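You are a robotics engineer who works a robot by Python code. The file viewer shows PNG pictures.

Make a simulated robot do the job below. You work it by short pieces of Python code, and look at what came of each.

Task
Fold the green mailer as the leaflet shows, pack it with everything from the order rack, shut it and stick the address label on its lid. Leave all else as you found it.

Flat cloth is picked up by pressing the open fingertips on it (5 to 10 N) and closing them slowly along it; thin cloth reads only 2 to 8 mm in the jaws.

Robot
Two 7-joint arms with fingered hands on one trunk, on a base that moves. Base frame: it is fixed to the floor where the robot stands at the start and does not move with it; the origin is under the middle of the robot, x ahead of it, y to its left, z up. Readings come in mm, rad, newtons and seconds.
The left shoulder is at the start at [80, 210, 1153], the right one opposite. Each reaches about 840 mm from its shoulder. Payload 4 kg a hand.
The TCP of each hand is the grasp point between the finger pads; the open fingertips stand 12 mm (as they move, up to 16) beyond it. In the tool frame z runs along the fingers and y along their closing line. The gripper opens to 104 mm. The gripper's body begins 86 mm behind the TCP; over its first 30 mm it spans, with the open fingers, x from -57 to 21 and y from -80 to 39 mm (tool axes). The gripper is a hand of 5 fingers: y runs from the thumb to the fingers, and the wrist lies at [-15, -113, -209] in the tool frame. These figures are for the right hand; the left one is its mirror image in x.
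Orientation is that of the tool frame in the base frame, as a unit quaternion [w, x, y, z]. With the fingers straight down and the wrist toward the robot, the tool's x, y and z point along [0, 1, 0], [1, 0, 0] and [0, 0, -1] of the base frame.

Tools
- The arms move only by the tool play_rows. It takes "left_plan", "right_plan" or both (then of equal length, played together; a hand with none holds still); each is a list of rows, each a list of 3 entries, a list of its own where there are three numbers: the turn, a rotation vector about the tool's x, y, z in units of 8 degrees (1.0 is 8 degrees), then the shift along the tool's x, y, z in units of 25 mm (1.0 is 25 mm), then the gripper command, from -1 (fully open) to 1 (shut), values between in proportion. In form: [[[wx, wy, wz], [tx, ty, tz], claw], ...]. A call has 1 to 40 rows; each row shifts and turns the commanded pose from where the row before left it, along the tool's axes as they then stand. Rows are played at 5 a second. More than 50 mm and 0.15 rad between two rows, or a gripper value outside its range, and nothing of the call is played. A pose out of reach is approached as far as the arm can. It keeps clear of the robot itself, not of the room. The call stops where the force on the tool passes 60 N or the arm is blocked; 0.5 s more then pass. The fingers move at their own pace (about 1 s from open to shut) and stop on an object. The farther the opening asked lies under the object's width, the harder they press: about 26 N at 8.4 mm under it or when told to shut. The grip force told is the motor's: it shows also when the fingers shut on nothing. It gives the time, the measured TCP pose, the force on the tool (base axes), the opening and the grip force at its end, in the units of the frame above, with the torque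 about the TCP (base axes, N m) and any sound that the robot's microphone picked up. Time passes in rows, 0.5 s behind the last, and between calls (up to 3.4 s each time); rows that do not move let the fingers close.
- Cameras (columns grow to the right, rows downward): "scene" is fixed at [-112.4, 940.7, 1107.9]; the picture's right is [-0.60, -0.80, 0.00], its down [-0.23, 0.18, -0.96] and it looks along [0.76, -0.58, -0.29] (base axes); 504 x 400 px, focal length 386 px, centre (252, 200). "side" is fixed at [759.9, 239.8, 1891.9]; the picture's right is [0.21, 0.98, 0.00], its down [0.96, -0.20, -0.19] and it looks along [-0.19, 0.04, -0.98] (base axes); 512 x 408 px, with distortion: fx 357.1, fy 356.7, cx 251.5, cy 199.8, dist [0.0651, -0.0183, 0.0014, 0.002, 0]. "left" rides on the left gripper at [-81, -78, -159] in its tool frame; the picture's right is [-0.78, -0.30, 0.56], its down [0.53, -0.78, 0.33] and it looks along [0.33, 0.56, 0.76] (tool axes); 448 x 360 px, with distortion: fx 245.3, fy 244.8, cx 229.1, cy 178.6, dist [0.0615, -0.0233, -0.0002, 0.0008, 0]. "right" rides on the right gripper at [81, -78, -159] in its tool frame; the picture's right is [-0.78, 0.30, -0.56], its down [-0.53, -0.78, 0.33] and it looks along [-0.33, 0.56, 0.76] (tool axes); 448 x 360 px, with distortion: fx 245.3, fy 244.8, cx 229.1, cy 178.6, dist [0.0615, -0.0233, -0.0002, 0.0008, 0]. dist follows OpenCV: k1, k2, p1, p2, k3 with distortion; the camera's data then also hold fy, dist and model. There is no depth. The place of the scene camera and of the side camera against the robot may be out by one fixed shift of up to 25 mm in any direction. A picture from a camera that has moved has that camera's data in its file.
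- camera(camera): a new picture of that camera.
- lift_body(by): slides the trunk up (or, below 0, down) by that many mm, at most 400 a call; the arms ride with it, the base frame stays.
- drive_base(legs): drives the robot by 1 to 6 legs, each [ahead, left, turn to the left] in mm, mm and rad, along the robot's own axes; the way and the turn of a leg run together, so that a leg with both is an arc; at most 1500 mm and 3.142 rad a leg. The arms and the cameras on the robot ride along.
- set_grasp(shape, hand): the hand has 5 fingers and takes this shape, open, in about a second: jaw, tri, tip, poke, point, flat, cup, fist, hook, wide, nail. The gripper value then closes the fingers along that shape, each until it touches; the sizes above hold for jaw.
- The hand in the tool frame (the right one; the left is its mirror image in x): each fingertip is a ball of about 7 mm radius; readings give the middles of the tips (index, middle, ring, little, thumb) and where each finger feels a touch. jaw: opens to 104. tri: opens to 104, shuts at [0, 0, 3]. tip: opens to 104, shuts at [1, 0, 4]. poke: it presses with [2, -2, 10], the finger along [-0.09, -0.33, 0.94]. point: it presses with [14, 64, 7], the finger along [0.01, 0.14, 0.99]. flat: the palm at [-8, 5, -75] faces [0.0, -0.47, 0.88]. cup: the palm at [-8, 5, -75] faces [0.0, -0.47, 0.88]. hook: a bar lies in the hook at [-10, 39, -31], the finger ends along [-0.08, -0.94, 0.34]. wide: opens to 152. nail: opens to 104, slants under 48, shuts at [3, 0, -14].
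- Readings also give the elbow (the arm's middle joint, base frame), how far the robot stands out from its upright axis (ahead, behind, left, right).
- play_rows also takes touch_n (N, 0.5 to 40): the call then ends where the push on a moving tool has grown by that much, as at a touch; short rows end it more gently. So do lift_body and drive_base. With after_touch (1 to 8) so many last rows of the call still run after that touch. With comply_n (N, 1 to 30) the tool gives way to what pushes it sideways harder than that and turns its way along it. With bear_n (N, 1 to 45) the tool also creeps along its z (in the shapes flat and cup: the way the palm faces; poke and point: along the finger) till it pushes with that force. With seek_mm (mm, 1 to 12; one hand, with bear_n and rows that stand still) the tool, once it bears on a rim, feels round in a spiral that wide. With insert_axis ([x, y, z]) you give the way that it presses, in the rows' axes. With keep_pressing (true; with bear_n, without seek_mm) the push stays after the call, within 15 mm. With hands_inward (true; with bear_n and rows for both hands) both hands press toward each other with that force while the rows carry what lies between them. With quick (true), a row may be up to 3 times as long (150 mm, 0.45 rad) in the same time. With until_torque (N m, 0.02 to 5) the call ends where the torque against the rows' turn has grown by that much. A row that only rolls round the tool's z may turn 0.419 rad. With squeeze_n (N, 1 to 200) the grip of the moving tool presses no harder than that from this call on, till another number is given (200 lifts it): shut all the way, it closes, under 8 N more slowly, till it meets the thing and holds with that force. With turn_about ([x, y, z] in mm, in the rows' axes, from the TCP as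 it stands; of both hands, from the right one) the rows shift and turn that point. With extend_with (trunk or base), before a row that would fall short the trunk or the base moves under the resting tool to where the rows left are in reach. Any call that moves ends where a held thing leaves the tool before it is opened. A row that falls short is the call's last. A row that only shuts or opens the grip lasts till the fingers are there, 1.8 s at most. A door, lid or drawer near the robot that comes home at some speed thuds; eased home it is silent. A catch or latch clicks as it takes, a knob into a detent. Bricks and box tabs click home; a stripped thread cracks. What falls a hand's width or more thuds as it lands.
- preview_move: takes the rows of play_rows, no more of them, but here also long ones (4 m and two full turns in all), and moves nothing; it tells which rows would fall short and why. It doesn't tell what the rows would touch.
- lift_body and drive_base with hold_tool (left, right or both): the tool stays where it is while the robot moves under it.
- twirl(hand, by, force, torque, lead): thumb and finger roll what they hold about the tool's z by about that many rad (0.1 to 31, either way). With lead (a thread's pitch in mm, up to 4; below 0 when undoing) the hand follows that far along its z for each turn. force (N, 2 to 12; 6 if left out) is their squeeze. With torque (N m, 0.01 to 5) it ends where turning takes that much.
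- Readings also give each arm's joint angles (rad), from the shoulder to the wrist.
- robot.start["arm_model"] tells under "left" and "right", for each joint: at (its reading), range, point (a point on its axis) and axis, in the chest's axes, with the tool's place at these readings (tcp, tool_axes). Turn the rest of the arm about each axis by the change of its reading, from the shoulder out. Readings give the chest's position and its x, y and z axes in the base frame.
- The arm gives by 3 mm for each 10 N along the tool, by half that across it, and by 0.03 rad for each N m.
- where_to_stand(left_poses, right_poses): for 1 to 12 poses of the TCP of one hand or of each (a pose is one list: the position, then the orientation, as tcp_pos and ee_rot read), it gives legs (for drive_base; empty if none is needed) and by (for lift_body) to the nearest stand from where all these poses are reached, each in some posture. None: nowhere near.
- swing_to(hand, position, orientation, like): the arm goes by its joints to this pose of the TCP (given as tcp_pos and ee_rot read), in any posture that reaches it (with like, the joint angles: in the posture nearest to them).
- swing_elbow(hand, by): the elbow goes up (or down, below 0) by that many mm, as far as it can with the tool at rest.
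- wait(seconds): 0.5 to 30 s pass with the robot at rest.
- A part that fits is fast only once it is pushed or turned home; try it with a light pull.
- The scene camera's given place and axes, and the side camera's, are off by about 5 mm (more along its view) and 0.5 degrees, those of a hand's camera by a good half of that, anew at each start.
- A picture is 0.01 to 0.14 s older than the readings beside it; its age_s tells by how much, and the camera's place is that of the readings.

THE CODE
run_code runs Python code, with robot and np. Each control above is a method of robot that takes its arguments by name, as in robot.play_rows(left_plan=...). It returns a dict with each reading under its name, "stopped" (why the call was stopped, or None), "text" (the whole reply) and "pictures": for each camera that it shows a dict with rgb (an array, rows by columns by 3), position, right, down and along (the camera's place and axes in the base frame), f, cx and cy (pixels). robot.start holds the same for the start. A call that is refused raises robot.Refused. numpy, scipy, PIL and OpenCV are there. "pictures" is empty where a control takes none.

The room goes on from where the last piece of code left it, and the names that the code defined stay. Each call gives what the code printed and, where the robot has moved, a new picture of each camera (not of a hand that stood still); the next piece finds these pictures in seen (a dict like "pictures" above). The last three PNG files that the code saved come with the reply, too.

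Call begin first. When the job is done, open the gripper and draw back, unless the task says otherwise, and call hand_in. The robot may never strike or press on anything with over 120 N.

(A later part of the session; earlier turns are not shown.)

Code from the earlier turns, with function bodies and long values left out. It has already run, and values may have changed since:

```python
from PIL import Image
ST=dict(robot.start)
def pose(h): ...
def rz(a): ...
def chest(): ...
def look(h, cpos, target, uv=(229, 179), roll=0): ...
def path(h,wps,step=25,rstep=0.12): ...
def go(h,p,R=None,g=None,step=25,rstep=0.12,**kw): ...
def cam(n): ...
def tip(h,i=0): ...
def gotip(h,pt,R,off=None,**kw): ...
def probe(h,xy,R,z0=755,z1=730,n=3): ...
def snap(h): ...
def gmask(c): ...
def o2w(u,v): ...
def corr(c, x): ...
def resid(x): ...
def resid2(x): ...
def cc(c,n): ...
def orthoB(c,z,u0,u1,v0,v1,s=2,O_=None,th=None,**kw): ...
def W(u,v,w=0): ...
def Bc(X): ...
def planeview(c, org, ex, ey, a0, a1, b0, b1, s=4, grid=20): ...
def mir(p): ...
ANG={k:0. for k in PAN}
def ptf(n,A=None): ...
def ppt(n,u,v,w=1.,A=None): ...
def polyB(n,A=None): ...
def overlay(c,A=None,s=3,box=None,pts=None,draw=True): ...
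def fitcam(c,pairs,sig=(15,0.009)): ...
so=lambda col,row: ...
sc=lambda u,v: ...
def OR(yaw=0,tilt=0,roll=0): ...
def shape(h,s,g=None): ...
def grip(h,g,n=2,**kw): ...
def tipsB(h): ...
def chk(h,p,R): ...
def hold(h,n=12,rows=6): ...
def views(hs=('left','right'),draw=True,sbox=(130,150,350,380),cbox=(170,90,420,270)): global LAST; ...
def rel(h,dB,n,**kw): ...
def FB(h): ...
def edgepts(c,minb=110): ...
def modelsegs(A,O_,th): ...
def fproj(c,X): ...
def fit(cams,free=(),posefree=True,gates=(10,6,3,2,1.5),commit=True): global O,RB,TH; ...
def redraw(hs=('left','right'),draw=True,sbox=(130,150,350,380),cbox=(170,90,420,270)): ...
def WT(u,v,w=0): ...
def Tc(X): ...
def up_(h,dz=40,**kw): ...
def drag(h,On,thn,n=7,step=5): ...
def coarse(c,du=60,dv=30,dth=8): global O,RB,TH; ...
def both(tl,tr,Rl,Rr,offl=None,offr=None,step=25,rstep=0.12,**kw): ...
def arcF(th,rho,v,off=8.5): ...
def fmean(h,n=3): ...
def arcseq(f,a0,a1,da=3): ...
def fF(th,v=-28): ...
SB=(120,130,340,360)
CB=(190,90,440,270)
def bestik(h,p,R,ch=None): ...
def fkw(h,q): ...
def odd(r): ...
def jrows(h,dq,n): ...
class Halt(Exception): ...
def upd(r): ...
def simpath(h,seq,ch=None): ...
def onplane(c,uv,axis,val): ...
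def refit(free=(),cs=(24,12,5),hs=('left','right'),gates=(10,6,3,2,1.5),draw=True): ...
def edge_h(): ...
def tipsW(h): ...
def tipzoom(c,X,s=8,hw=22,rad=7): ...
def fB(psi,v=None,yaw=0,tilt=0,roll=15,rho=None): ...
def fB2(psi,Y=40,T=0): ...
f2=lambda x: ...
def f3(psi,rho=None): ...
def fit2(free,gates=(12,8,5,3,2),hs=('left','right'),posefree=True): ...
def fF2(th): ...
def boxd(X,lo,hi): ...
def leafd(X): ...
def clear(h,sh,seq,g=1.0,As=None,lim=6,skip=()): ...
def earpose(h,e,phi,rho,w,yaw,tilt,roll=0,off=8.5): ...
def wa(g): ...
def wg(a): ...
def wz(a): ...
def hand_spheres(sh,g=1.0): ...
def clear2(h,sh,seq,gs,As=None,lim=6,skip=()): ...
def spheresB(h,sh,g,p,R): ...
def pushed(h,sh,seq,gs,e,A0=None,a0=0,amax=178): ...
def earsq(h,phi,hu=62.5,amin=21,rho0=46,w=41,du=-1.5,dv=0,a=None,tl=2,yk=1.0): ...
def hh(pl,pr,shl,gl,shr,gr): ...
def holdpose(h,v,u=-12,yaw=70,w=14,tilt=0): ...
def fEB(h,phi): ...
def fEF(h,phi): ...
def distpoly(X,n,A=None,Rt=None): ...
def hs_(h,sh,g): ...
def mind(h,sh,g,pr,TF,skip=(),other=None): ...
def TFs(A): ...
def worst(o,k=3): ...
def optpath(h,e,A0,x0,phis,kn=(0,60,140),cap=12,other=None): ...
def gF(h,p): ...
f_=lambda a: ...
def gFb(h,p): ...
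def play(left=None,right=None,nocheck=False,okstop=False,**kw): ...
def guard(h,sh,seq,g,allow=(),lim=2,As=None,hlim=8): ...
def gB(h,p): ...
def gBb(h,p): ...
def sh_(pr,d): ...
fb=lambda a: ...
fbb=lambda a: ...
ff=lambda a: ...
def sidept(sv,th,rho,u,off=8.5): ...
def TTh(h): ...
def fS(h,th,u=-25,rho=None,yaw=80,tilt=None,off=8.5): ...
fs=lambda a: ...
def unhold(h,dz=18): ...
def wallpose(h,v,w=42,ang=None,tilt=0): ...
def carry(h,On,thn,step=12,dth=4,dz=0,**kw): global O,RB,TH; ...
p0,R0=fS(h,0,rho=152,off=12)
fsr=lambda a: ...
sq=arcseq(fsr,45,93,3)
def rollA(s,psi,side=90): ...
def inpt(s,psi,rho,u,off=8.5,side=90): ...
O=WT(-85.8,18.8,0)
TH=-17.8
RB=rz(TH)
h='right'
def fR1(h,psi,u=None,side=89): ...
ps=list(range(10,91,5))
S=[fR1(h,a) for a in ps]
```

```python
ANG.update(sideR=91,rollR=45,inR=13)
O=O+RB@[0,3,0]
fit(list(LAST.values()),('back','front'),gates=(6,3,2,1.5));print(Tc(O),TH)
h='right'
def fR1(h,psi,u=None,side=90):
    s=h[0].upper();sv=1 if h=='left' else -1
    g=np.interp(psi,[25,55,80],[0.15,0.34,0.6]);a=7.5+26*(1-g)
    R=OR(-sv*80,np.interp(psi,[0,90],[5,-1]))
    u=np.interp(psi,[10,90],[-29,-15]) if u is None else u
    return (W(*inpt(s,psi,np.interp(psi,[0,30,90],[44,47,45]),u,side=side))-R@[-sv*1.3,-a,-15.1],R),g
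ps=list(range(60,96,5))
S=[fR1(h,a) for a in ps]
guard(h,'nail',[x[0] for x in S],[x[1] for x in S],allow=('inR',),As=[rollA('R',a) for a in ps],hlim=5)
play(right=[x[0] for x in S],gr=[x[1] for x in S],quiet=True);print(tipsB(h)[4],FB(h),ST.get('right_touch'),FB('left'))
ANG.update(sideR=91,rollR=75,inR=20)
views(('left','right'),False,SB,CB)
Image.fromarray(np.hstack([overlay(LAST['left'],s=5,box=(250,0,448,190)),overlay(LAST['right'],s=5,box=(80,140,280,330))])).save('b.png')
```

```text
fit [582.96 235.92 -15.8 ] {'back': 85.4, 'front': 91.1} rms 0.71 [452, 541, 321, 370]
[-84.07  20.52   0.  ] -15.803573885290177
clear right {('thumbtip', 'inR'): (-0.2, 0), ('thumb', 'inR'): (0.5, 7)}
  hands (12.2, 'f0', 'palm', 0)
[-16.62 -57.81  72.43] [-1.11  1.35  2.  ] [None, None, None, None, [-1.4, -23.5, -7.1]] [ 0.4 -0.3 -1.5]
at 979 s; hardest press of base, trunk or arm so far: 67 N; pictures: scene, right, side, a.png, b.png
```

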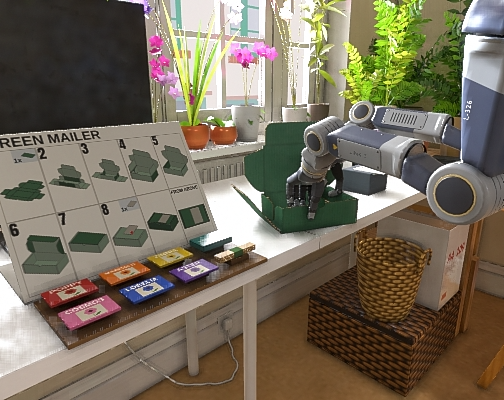

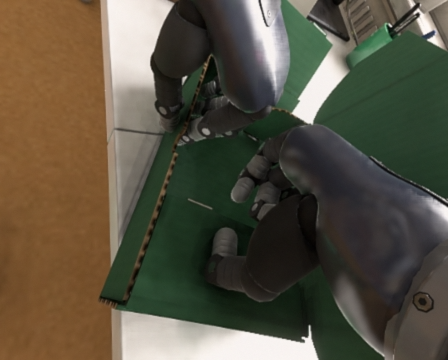

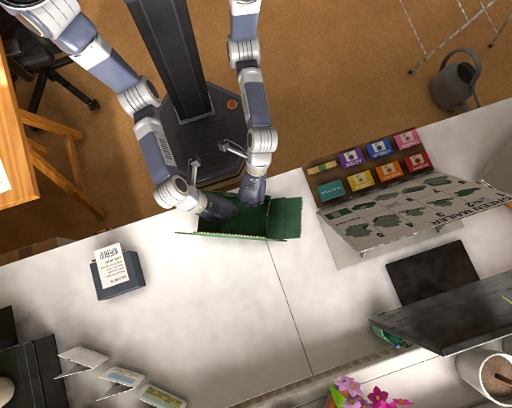

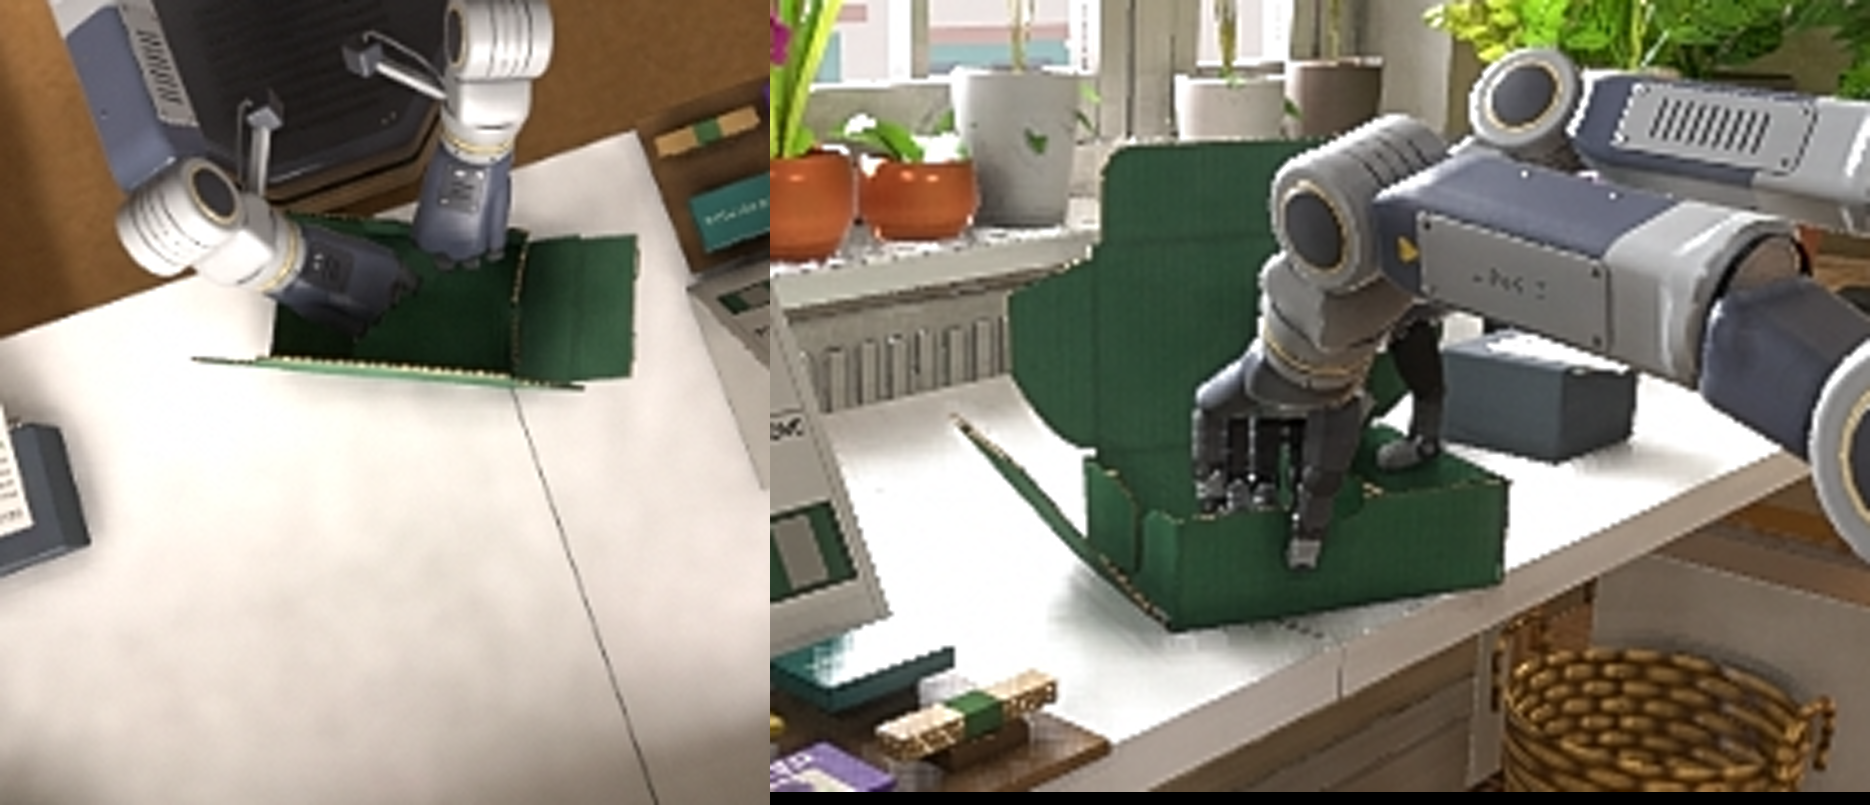

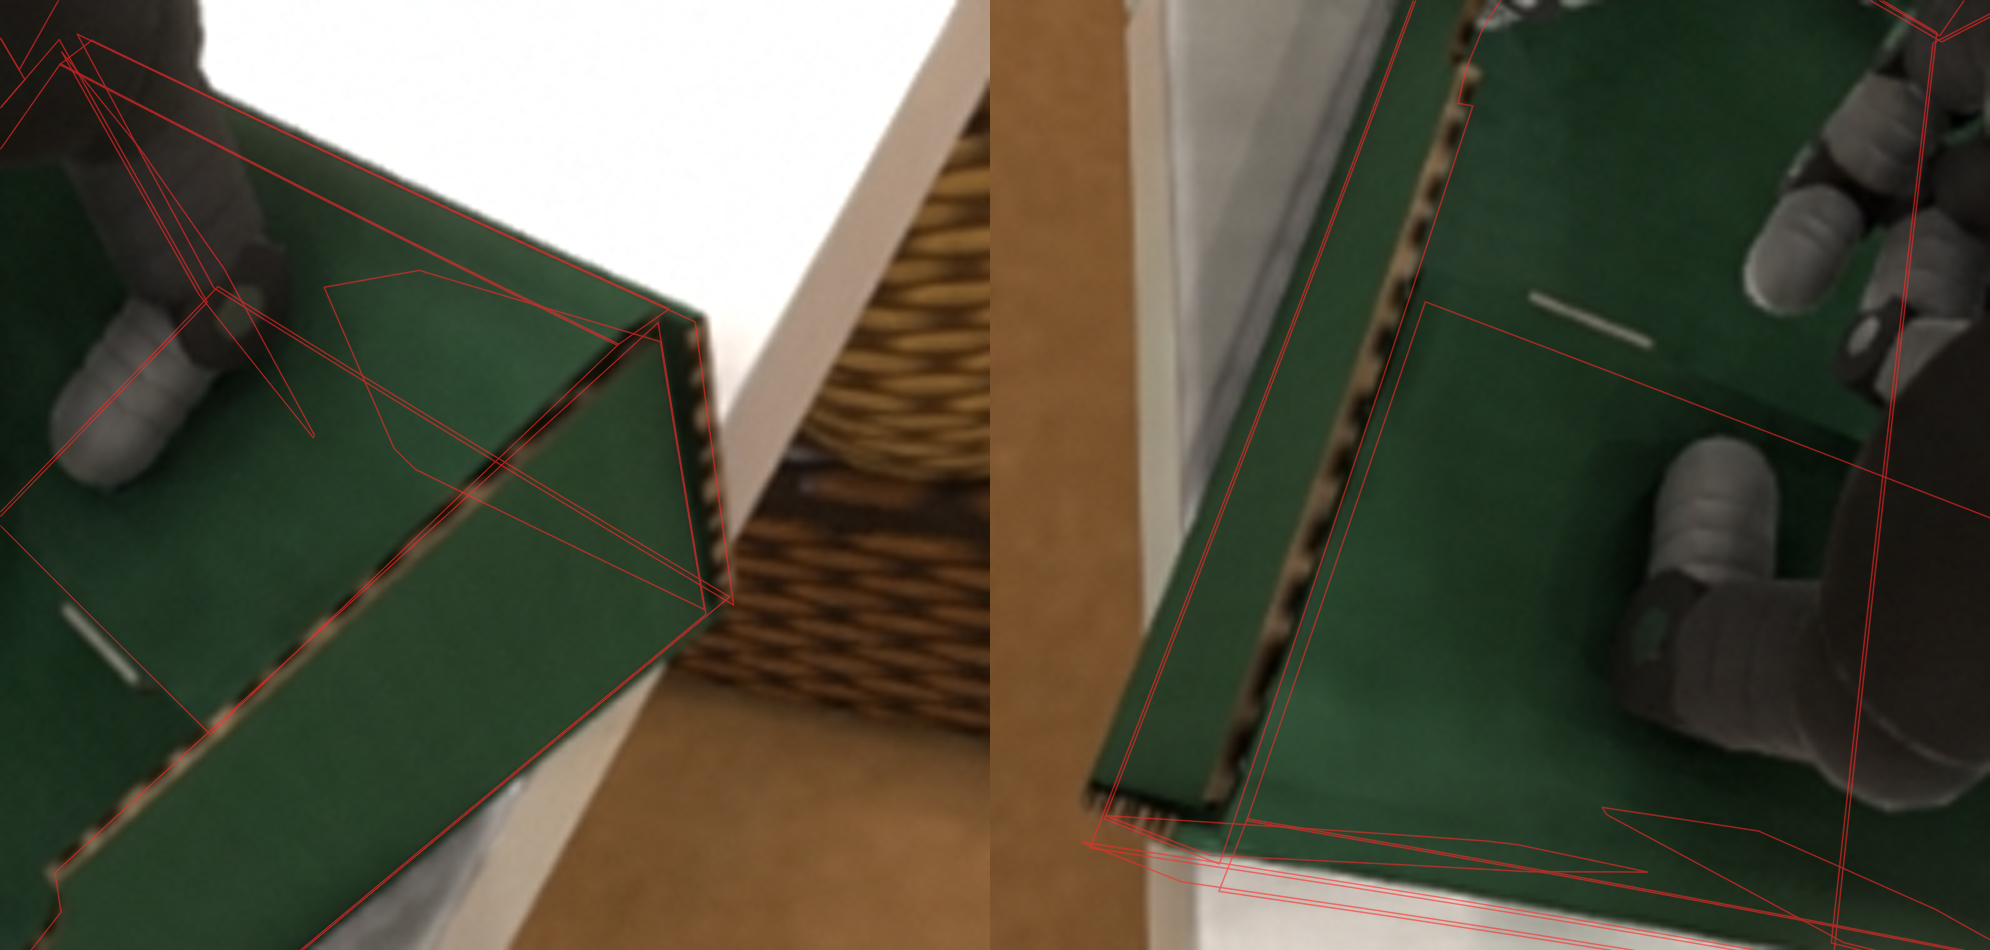

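```python
h='right'
def fR2(h,psi,side,u=-17,g=0.5,tilt=0,rho=45):
    s=h[0].upper();sv=1 if h=='left' else -1;a=7.5+26*(1-g)
    R=OR(-sv*80,tilt)
    return (W(*inpt(s,psi,rho,u,side=side))-R@[-sv*1.3,-a,-15.1],R)
cfg=[(p,90) for p in range(88,62,-6)]+[(62-17*k/9,90-45*k/9) for k in range(10)]+[(35,42),(25,40)]
sq=[fR2(h,p,s_,tilt=np.interp(s_,[45,90],[8,0]),g=0.55) for p,s_ in cfg]
guard(h,'nail',sq[:-2],0.55,allow=('inR',),As=[rollA('R',p,s_) for p,s_ in cfg[:-2]],hlim=5)
play(right=sq,gr=0.55,quiet=True);print(tipsB(h)[4],FB(h),ST.get('right_touch'),FB('left'))
views(('left','right'),False,SB,CB)
```

```text
clear right {('thumb', 'inR'): (2.7, 0), ('thumbtip', 'inR'): (-0.3, 7), ('f1', 'inR'): (0.2, 11), ('f2', 'inR'): (1.7, 14)}
  hands (13.5, 'f0', 'palm', 0)
[ -17.29 -188.46   85.86] [-0.35 -1.35  1.5 ] [None, [-9.6, 4.9, -22.8], None, None, None] [-0.59  0.98  0.  ]
at 983 s; hardest press of base, trunk or arm so far: 67 N; pictures: scene, right, side, a.png, b.png
```

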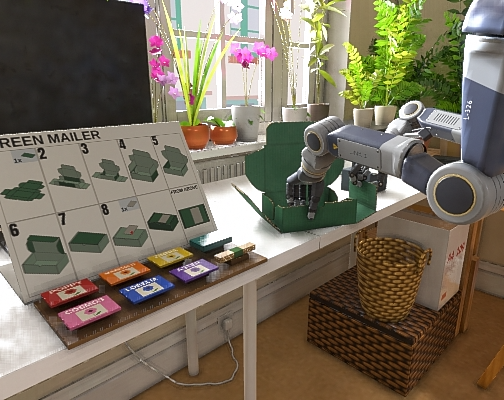

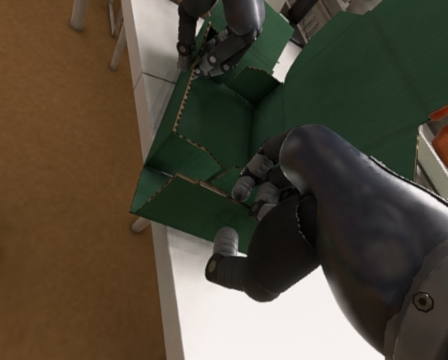

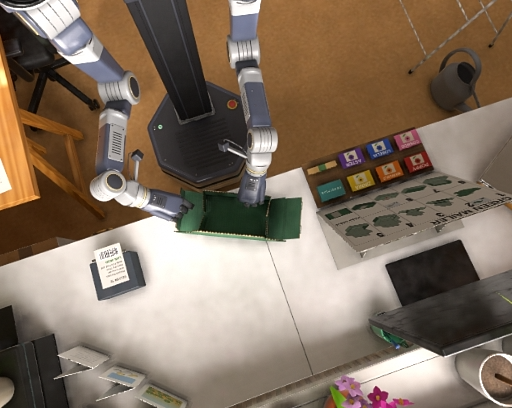

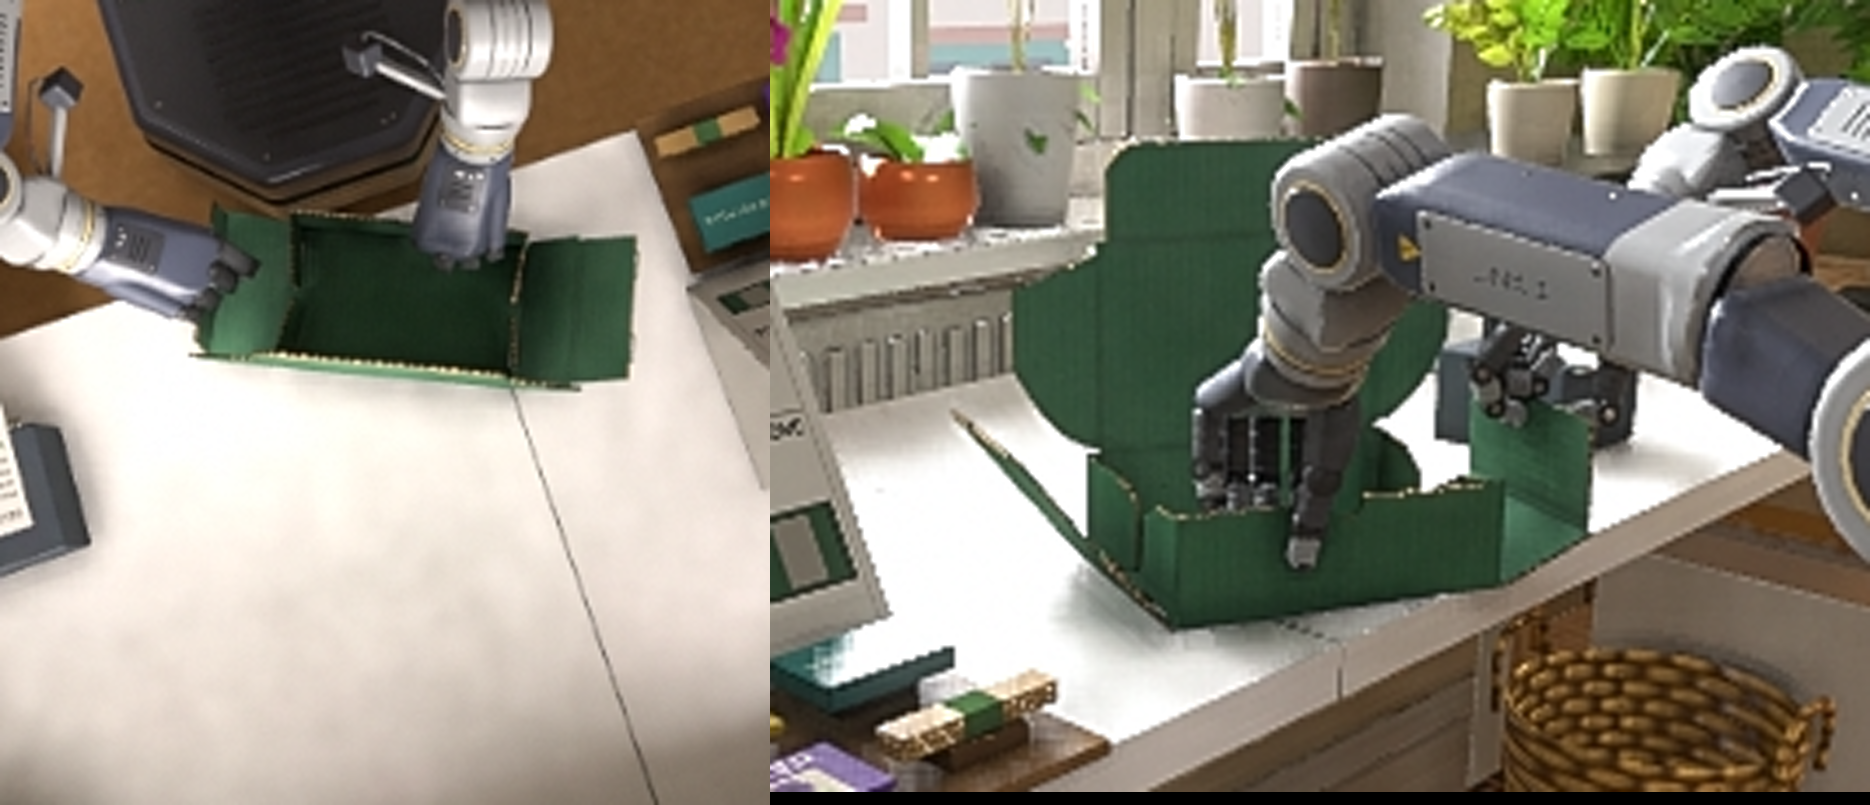

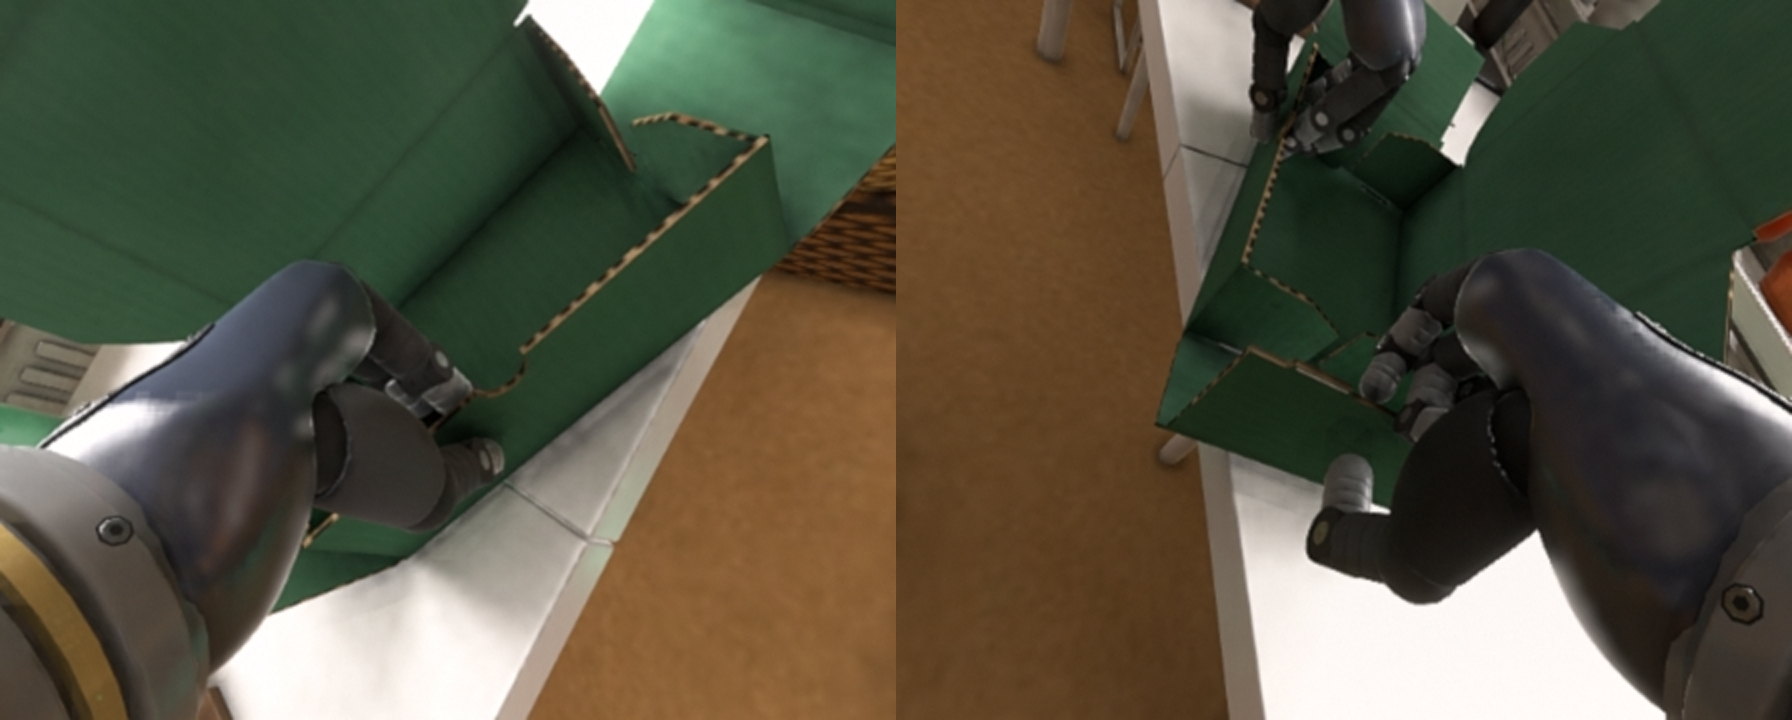

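```python
h='right'
p,R=pose(h)
go(h,p+RB@[0,4,50],R,g=0.3,step=10,quiet=True);print(FB(h),ST.get('right_touch'))
p,R=pose(h)
go(h,p+RB@[-20,-25,15],R,quiet=True)
shape(h,'jaw',-0.4)
ANG.update(sideR=48,rollR=40,inR=15)
fit2(('sideR','rollR','back','front'))
```

```text
[ 0.36 -0.52 -0.5 ] None
fit [581.17 235.87 -17.86] {'sideR': 34.4, 'rollR': 37.1, 'back': 85.2, 'front': 91.3} rms 0.85 [517, 732, 793, 407]
T [-85.84  20.69   0.  ] -17.863320443851194
at 987 s; hardest press of base, trunk or arm so far: 67 N; pictures: scene, right, side, a.png, b.png
```

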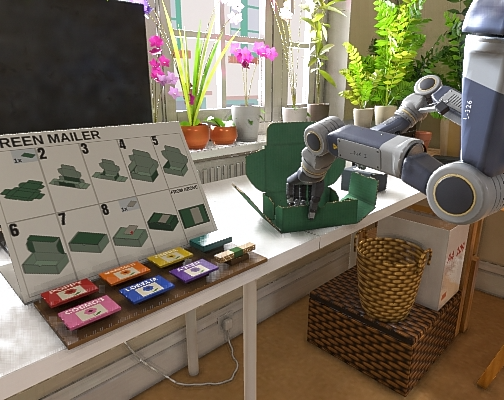

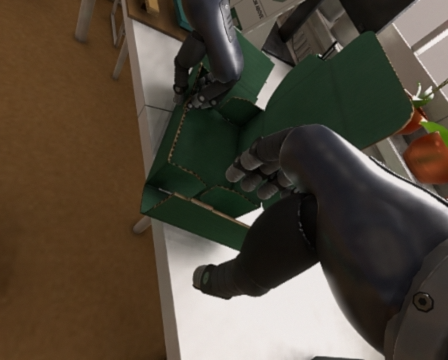

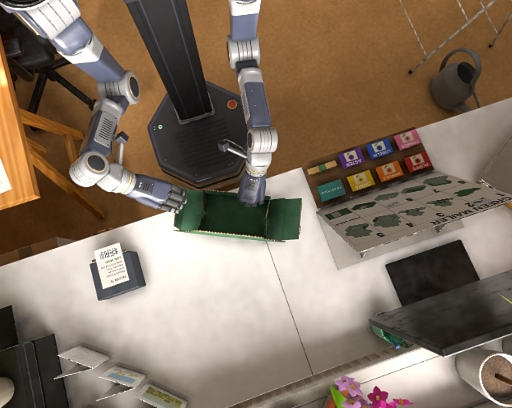

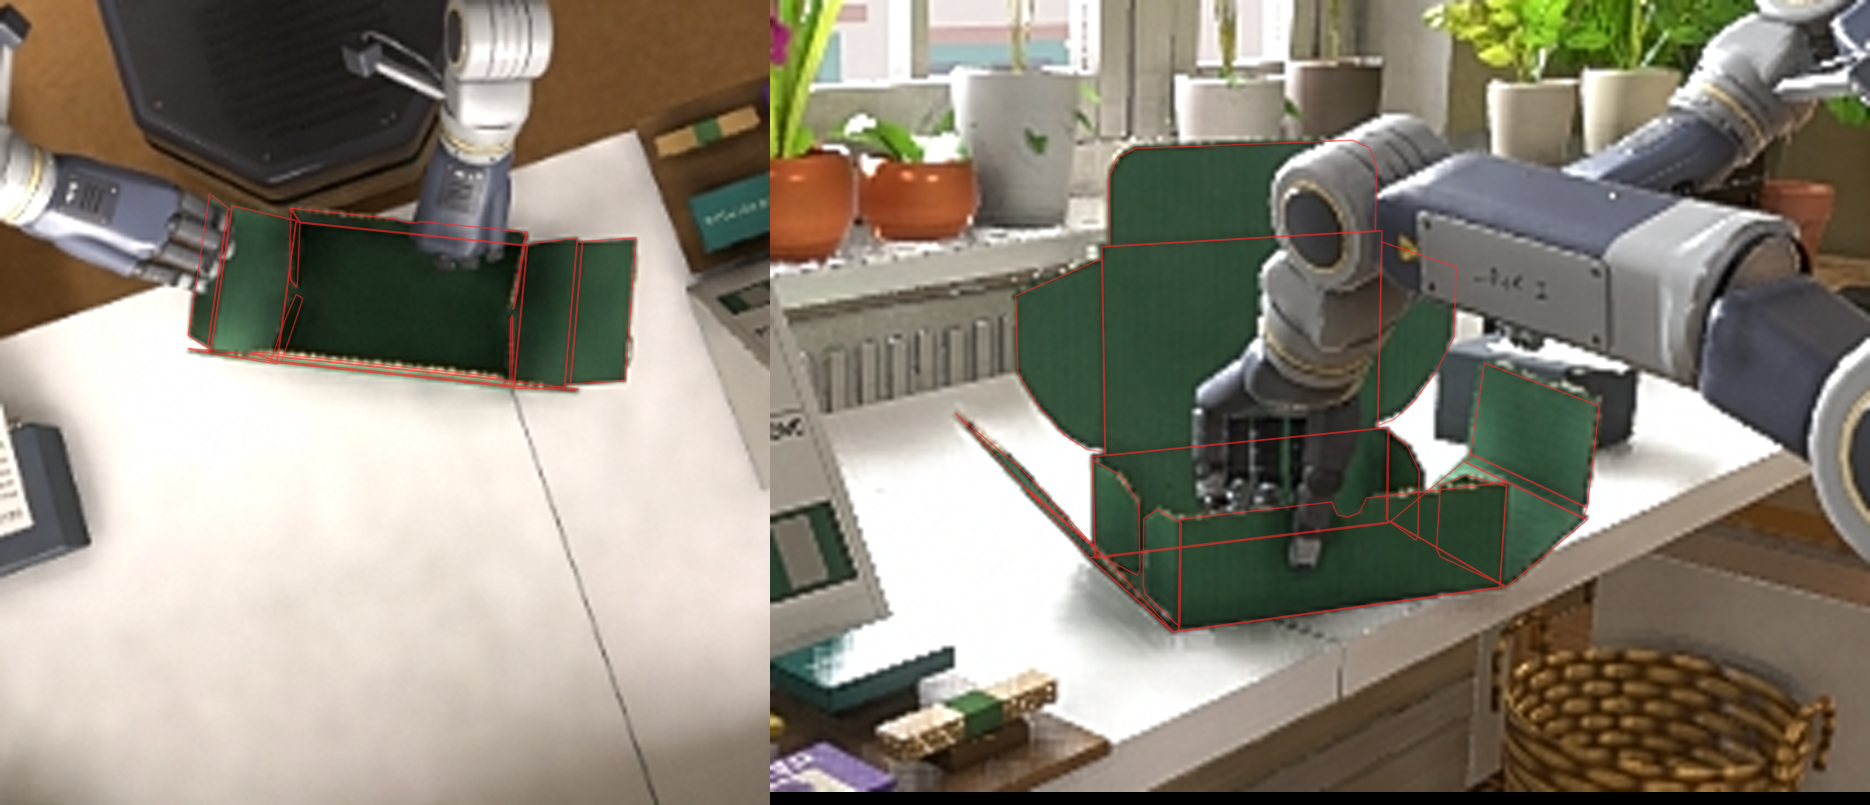

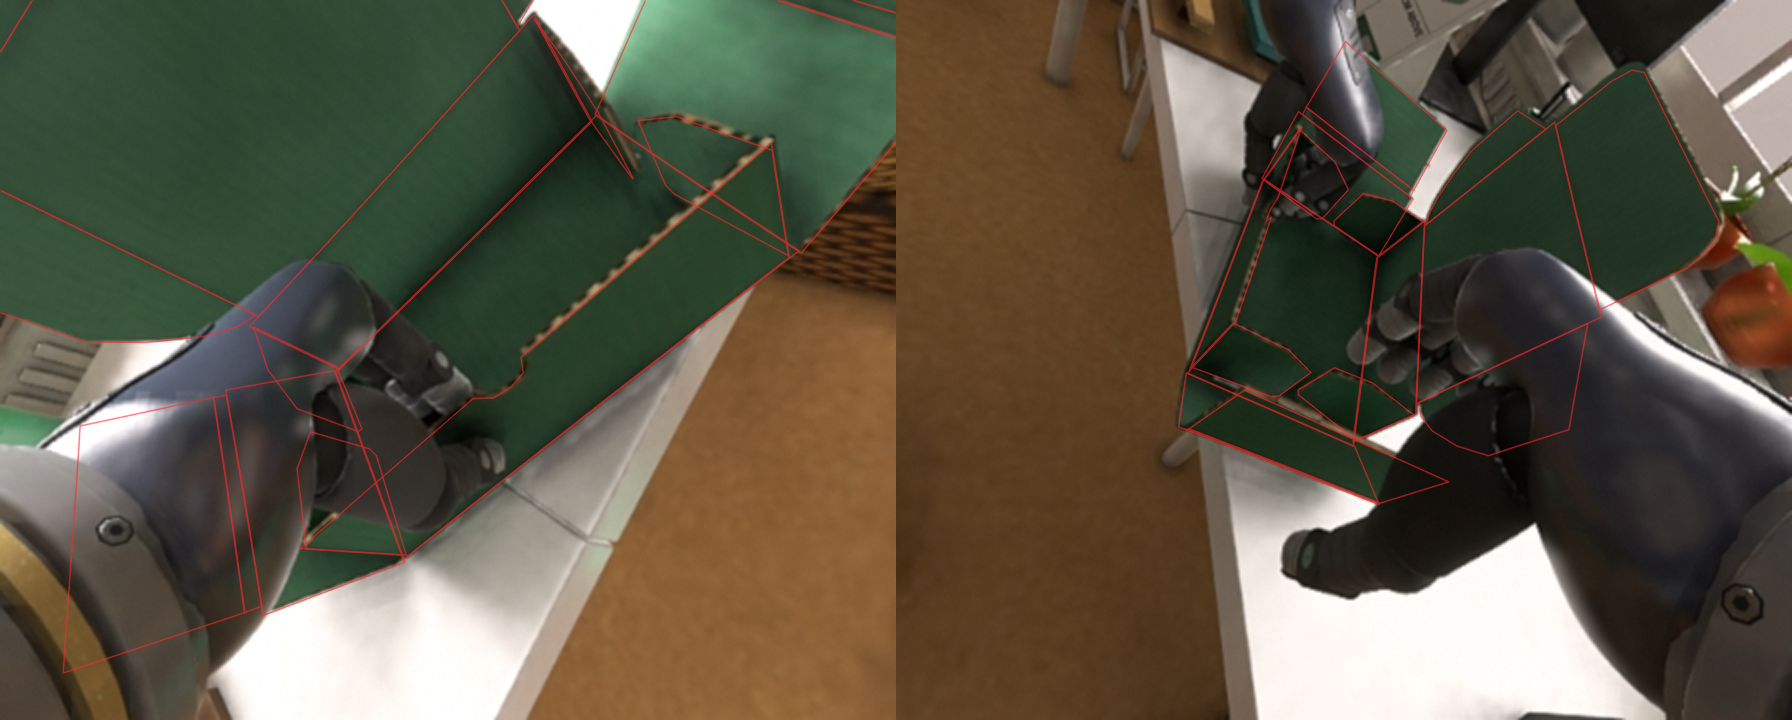

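```python
def rollA(s,psi,side=90):
    r=min(90,0.68*psi);return {**ANG,'side'+s:side,'roll'+s:r,'in'+s:psi-r}
def ja(g): return 7.3+26*(1-g)
def jg(a): return float(np.clip(1-(a-7.3)/26,-1,1))
def fJ(h,psi,side=90,u0=-8,yaw=88,dv=0):
    s=h[0].upper();sv=1 if h=='left' else -1
    rho=np.interp(psi,[60,120,150,180],[42,42,37,35])
    Pf=inpt(s,psi,rho,u0,side=side)
    if side<90:
        P9=inpt(s,62,42,u0);d=P9-np.array([u0,sv*118,50.]);Pt=Pf-d
    else:
        Pt=np.array([u0,sv*np.interp(psi,[62,80],[118,115.8]),np.interp(psi,[62,120,150,180],[50,44,36,31])])
    d=Pf-Pt;a=np.hypot(d[1],d[2])/2;tilt=np.degrees(np.arctan2(d[2],-sv*d[1]))
    R=OR(-sv*yaw,tilt)
    return (W(*((Pf+Pt)/2+[0,dv,0]))-R@[0,0,3.5],R),jg(a)
h='right'
cfgA=[(np.interp(s_,[25,45,90],[45,55,62]),s_) for s_ in np.arange(25,90,5.)]
cfgB=[(p,90) for p in np.arange(62,181,4.)]+[(180,90)]
S=[fJ(h,*c) for c in cfgA+cfgB]
for c,x in list(zip(cfgA+cfgB,S))[::4]: print(np.round(c),np.round(Bc(x[0][0])),round(x[1],2),np.round(np.degrees(np.arcsin((RB.T@x[0][1])[2,1]))))
guard(h,'jaw',[x[0] for x in S],[x[1] for x in S],allow=('inR','sideR'),As=[rollA('R',*c) for c in cfgA+cfgB])
p0,R0=S[0][0]
sq=path(h,[(p0+RB@[0,-25,40],R0),(p0+RB@[0,-8,3],R0)])
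guard(h,'jaw',sq,S[0][1])
print(simpath(h,sq),simpath(h,sq+[x[0] for x in S]))
```

```text
[45. 25.] [  -8. -218.   49.] -0.02 44.0
[55. 45.] [  -8. -181.   75.] -0.02 44.0
[58. 65.] [  -8. -143.   84.] -0.02 44.0
[61. 85.] [  -8. -105.   80.] -0.02 44.0
[74. 90.] [ -8. -92.  72.] 0.0 37.0
[90. 90.] [ -8. -89.  65.] 0.05 28.0
[106.  90.] [ -8. -88.  58.] 0.12 18.0
[122.  90.] [ -8. -89.  51.] 0.21 8.0
[138.  90.] [ -8. -92.  44.] 0.37 3.0
[154.  90.] [ -8. -96.  39.] 0.53 1.0
[170.  90.] [  -8. -101.   36.] 0.71 -2.0
clear right {('f0', 'inR'): (-1.3, 0), ('tip0', 'inR'): (-0.8, 0), ('f1', 'inR'): (-0.7, 0), ('tip1', 'inR'): (-0.7, 27), ('f2', 'inR'): (1.5, 0), ('tip2', 'inR'): (-1.1, 43), ('thumbtip', 'sideR'): (0.3, 29), ('tip3', 'inR'): (-1.3, 43), ('tip1', 'earBR'): (-3.0, 42), ('tip2', 'earBR'): (-7.0, 42), ('tip3', 'earBR'): (-6.1, 43), ('tip0', 'earFR'): (-2.1, 43), ('tip1', 'earFR'): (1.0, 43), ('f1', 'earBR'): (3.3, 43), ('f2', 'earBR'): (3.7, 43), ('tip3', 'sideR'): (4.7, 43), ('tip0', 'sideR'): (6.0, 43), ('tip1', 'sideR'): (5.4, 43), ('tip2', 'sideR'): (4.9, 43)}
BAD {('tip1', 'earBR'): (-3.0, 42), ('tip2', 'earBR'): (-7.0, 42), ('tip3', 'earBR'): (-6.1, 43), ('tip0', 'earFR'): (-2.1, 43), ('tip1', 'earFR'): (1.0, 43)}
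Traceback (most recent call last):
  File "code117", line 21, in <module>
    guard(h,'jaw',[x[0] for x in S],[x[1] for x in S],allow=('inR','sideR'),As=[rollA('R',*c) for c in cfgA+cfgB])
    ~~~~~^^^^^^^^^^^^^^^^^^^^^^^^^^^^^^^^^^^^^^^^^^^^^^^^^^^^^^^^^^^^^^^^^^^^^^^^^^^^^^^^^^^^^^^^^^^^^^^^^^^^^^^^^
  File "code96", line 3, in guard
    _guard0(h,sh,seq,g,allow,lim,As)
    ~~~~~~~^^^^^^^^^^^^^^^^^^^^^^^^^
  File "code83", line 5, in guard
    if bad: print('BAD',bad);raise Halt()
                             ^^^^^^^^^^^^
Halt
at 987 s; hardest press of base, trunk or arm so far: 67 N; pictures: none, as the robot has not moved
```

```python
h='right'
p0,R0=S[0][0]
sq=path(h,[(p0+RB@[0,-25,40],R0),(p0+RB@[0,-8,3],R0)])
guard(h,'jaw',sq,S[0][1])
j=simpath(h,sq+[x[0] for x in S]);print(j)
assert j[0]<-0.3 and j[2]<2
play(right=sq,gr=S[0][1],quiet=True)
def runJ(h,cfg,**kw):
    S=[fJ(h,*c,**kw) for c in cfg]
    r=play(**{h:[x[0] for x in S],'g'+h[0]:[x[1] for x in S]},quiet=True,okstop=True)
    o='left' if h=='right' else 'right'
    print(cfg[-1],np.round(tipsB(h)[[1,4]],1).tolist(),FB(h),ST[h+'_finger_force'],ST.get(h+'_touch'),FB(o))
    return r
runJ(h,cfgA+[(62,90)])
runJ(h,[(p,90) for p in np.arange(66,103,4.)])
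ANG.update(rollA('R',102))
views(('left','right'),True,SB,CB)
```

```text
clear right {}
  hands (147.1, 'f0', 'cam', 0)
(np.float64(-1.323839720997479), np.float64(0.1597054151106987), np.float64(0.2833597860297453), array([-0.6 ,  0.37,  0.7 ,  1.32,  0.35, -1.38, -1.23]))
(62, 90) [[5.2, -71.3, 96.2], [-7.9, -120.2, 50.3]] [0.92 0.09 1.2 ] 0.0 [None, [-6.6, 32.6, 11.6], None, None, None] [-0.05  1.14 -0.1 ]
(np.float64(102.0), 90) [[3.3, -58.3, 69.0], [-9.6, -116.0, 48.4]] [ 0.28 -0.22  3.6 ] 0.0 [None, [-13.9, 29.0, 11.5], None, None, None] [-0.96  2.   -1.4 ]
at 995 s; hardest press of base, trunk or arm so far: 67 N; pictures: scene, right, side, a.png, b.png
```

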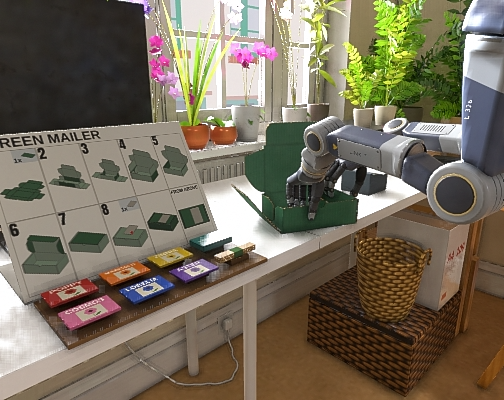

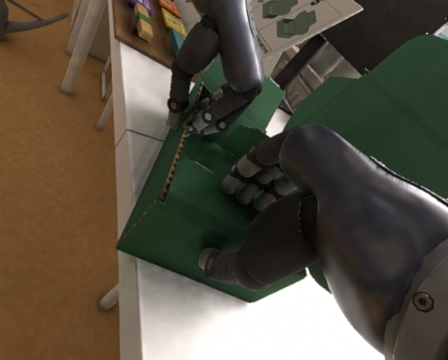

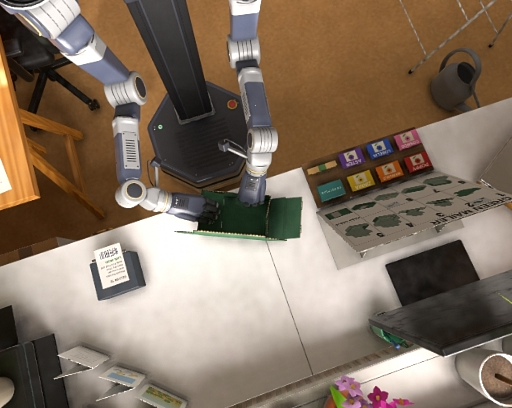

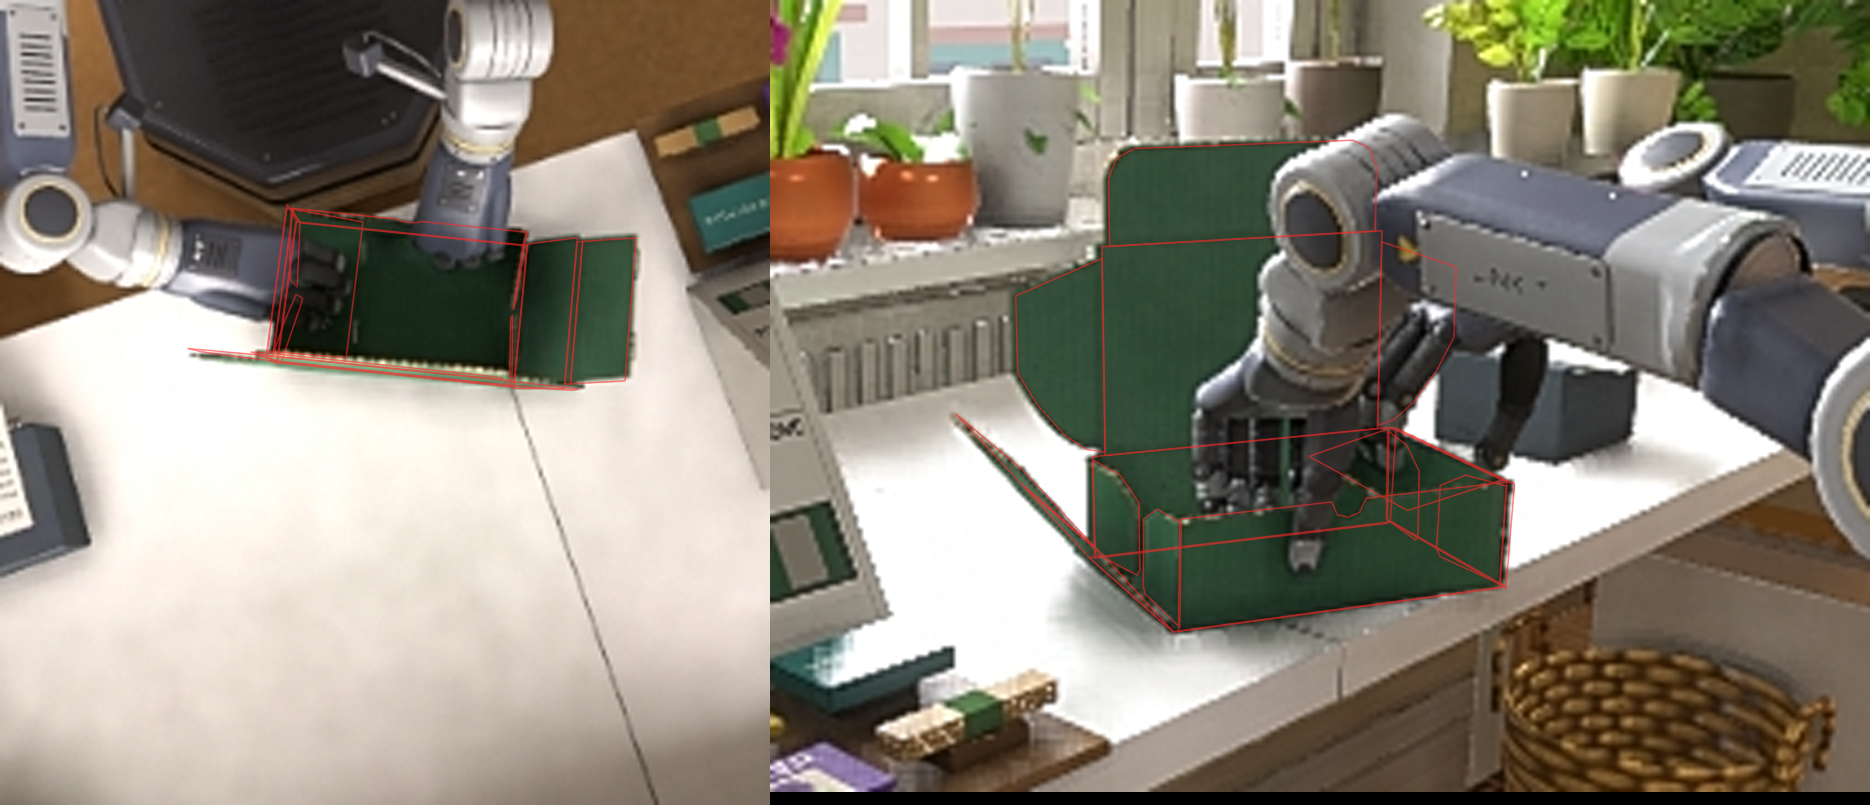

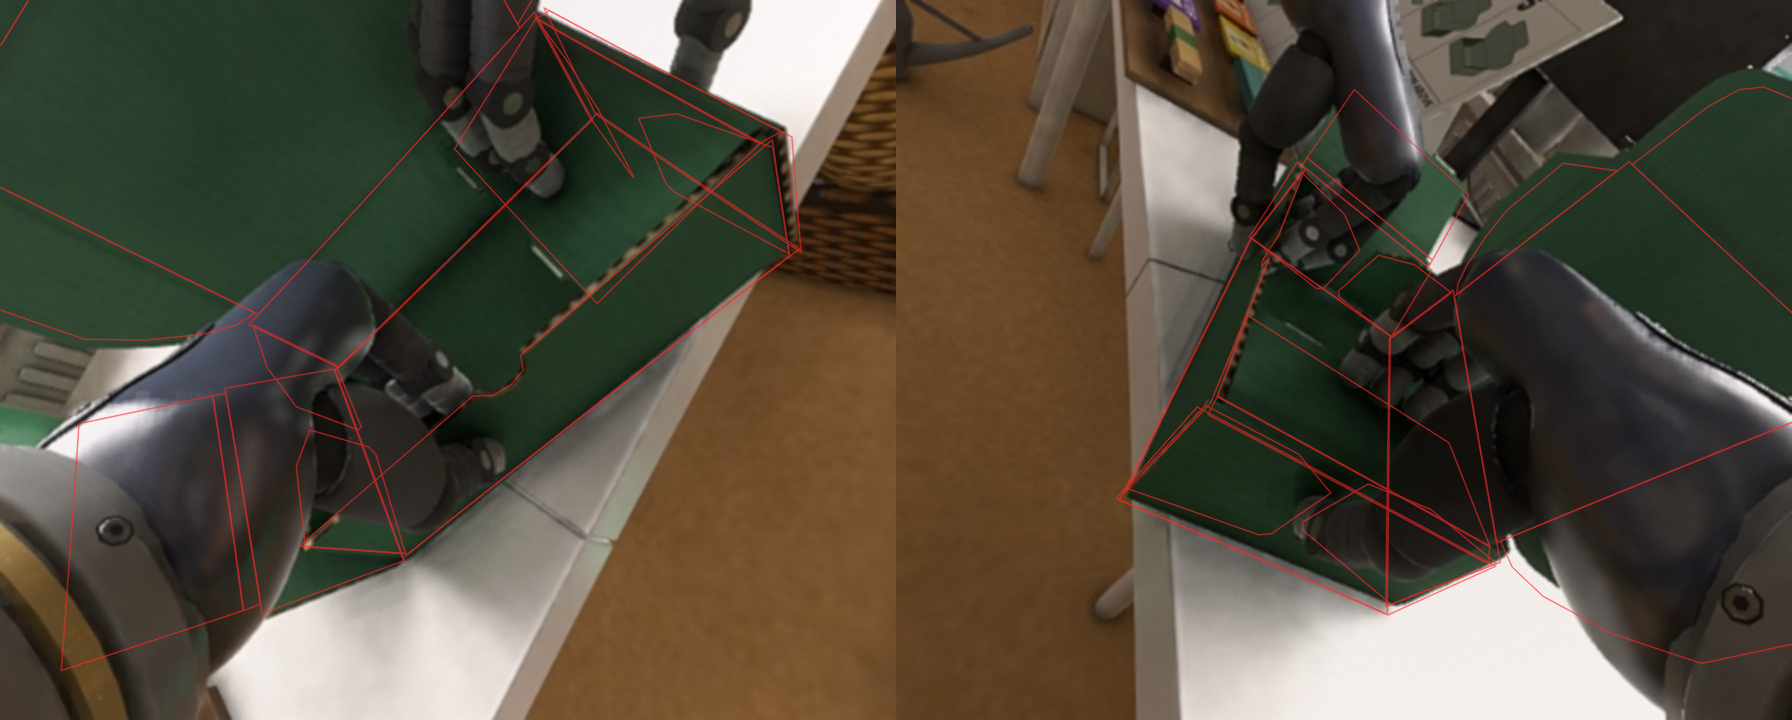

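```python
h='right'
runJ(h,[(p,90) for p in np.arange(106,123,4.)],dv=1.5)
if abs(FB(h)[2])<9:
    runJ(h,[(p,90) for p in np.arange(126,143,4.)],dv=1.5)
ANG.update(rollA('R',142))
views(('left','right'),False,SB,CB)
```

```text
(np.float64(122.0), 90) [[2.9, -57.8, 51.1], [-9.5, -112.6, 44.2]] [-0.53 -2.27  3.3 ] 2.0 [[4.9, 23.0, 9.0], None, [-30.9, 24.3, 8.4], None, [0.5, -20.6, 4.4]] [-0.45  2.69 -1.5 ]
(np.float64(142.0), 90) [[3.2, -71.4, 39.6], [-7.8, -112.6, 39.7]] [ 0.19 -3.2   2.7 ] 12.3 [[4.4, 15.3, 6.2], [-11.7, 16.9, 7.5], None, None, [0.8, -14.5, 2.3]] [-1.02  2.51 -0.6 ]
at 998 s; hardest press of base, trunk or arm so far: 67 N; pictures: scene, right, side, a.png, b.png
```

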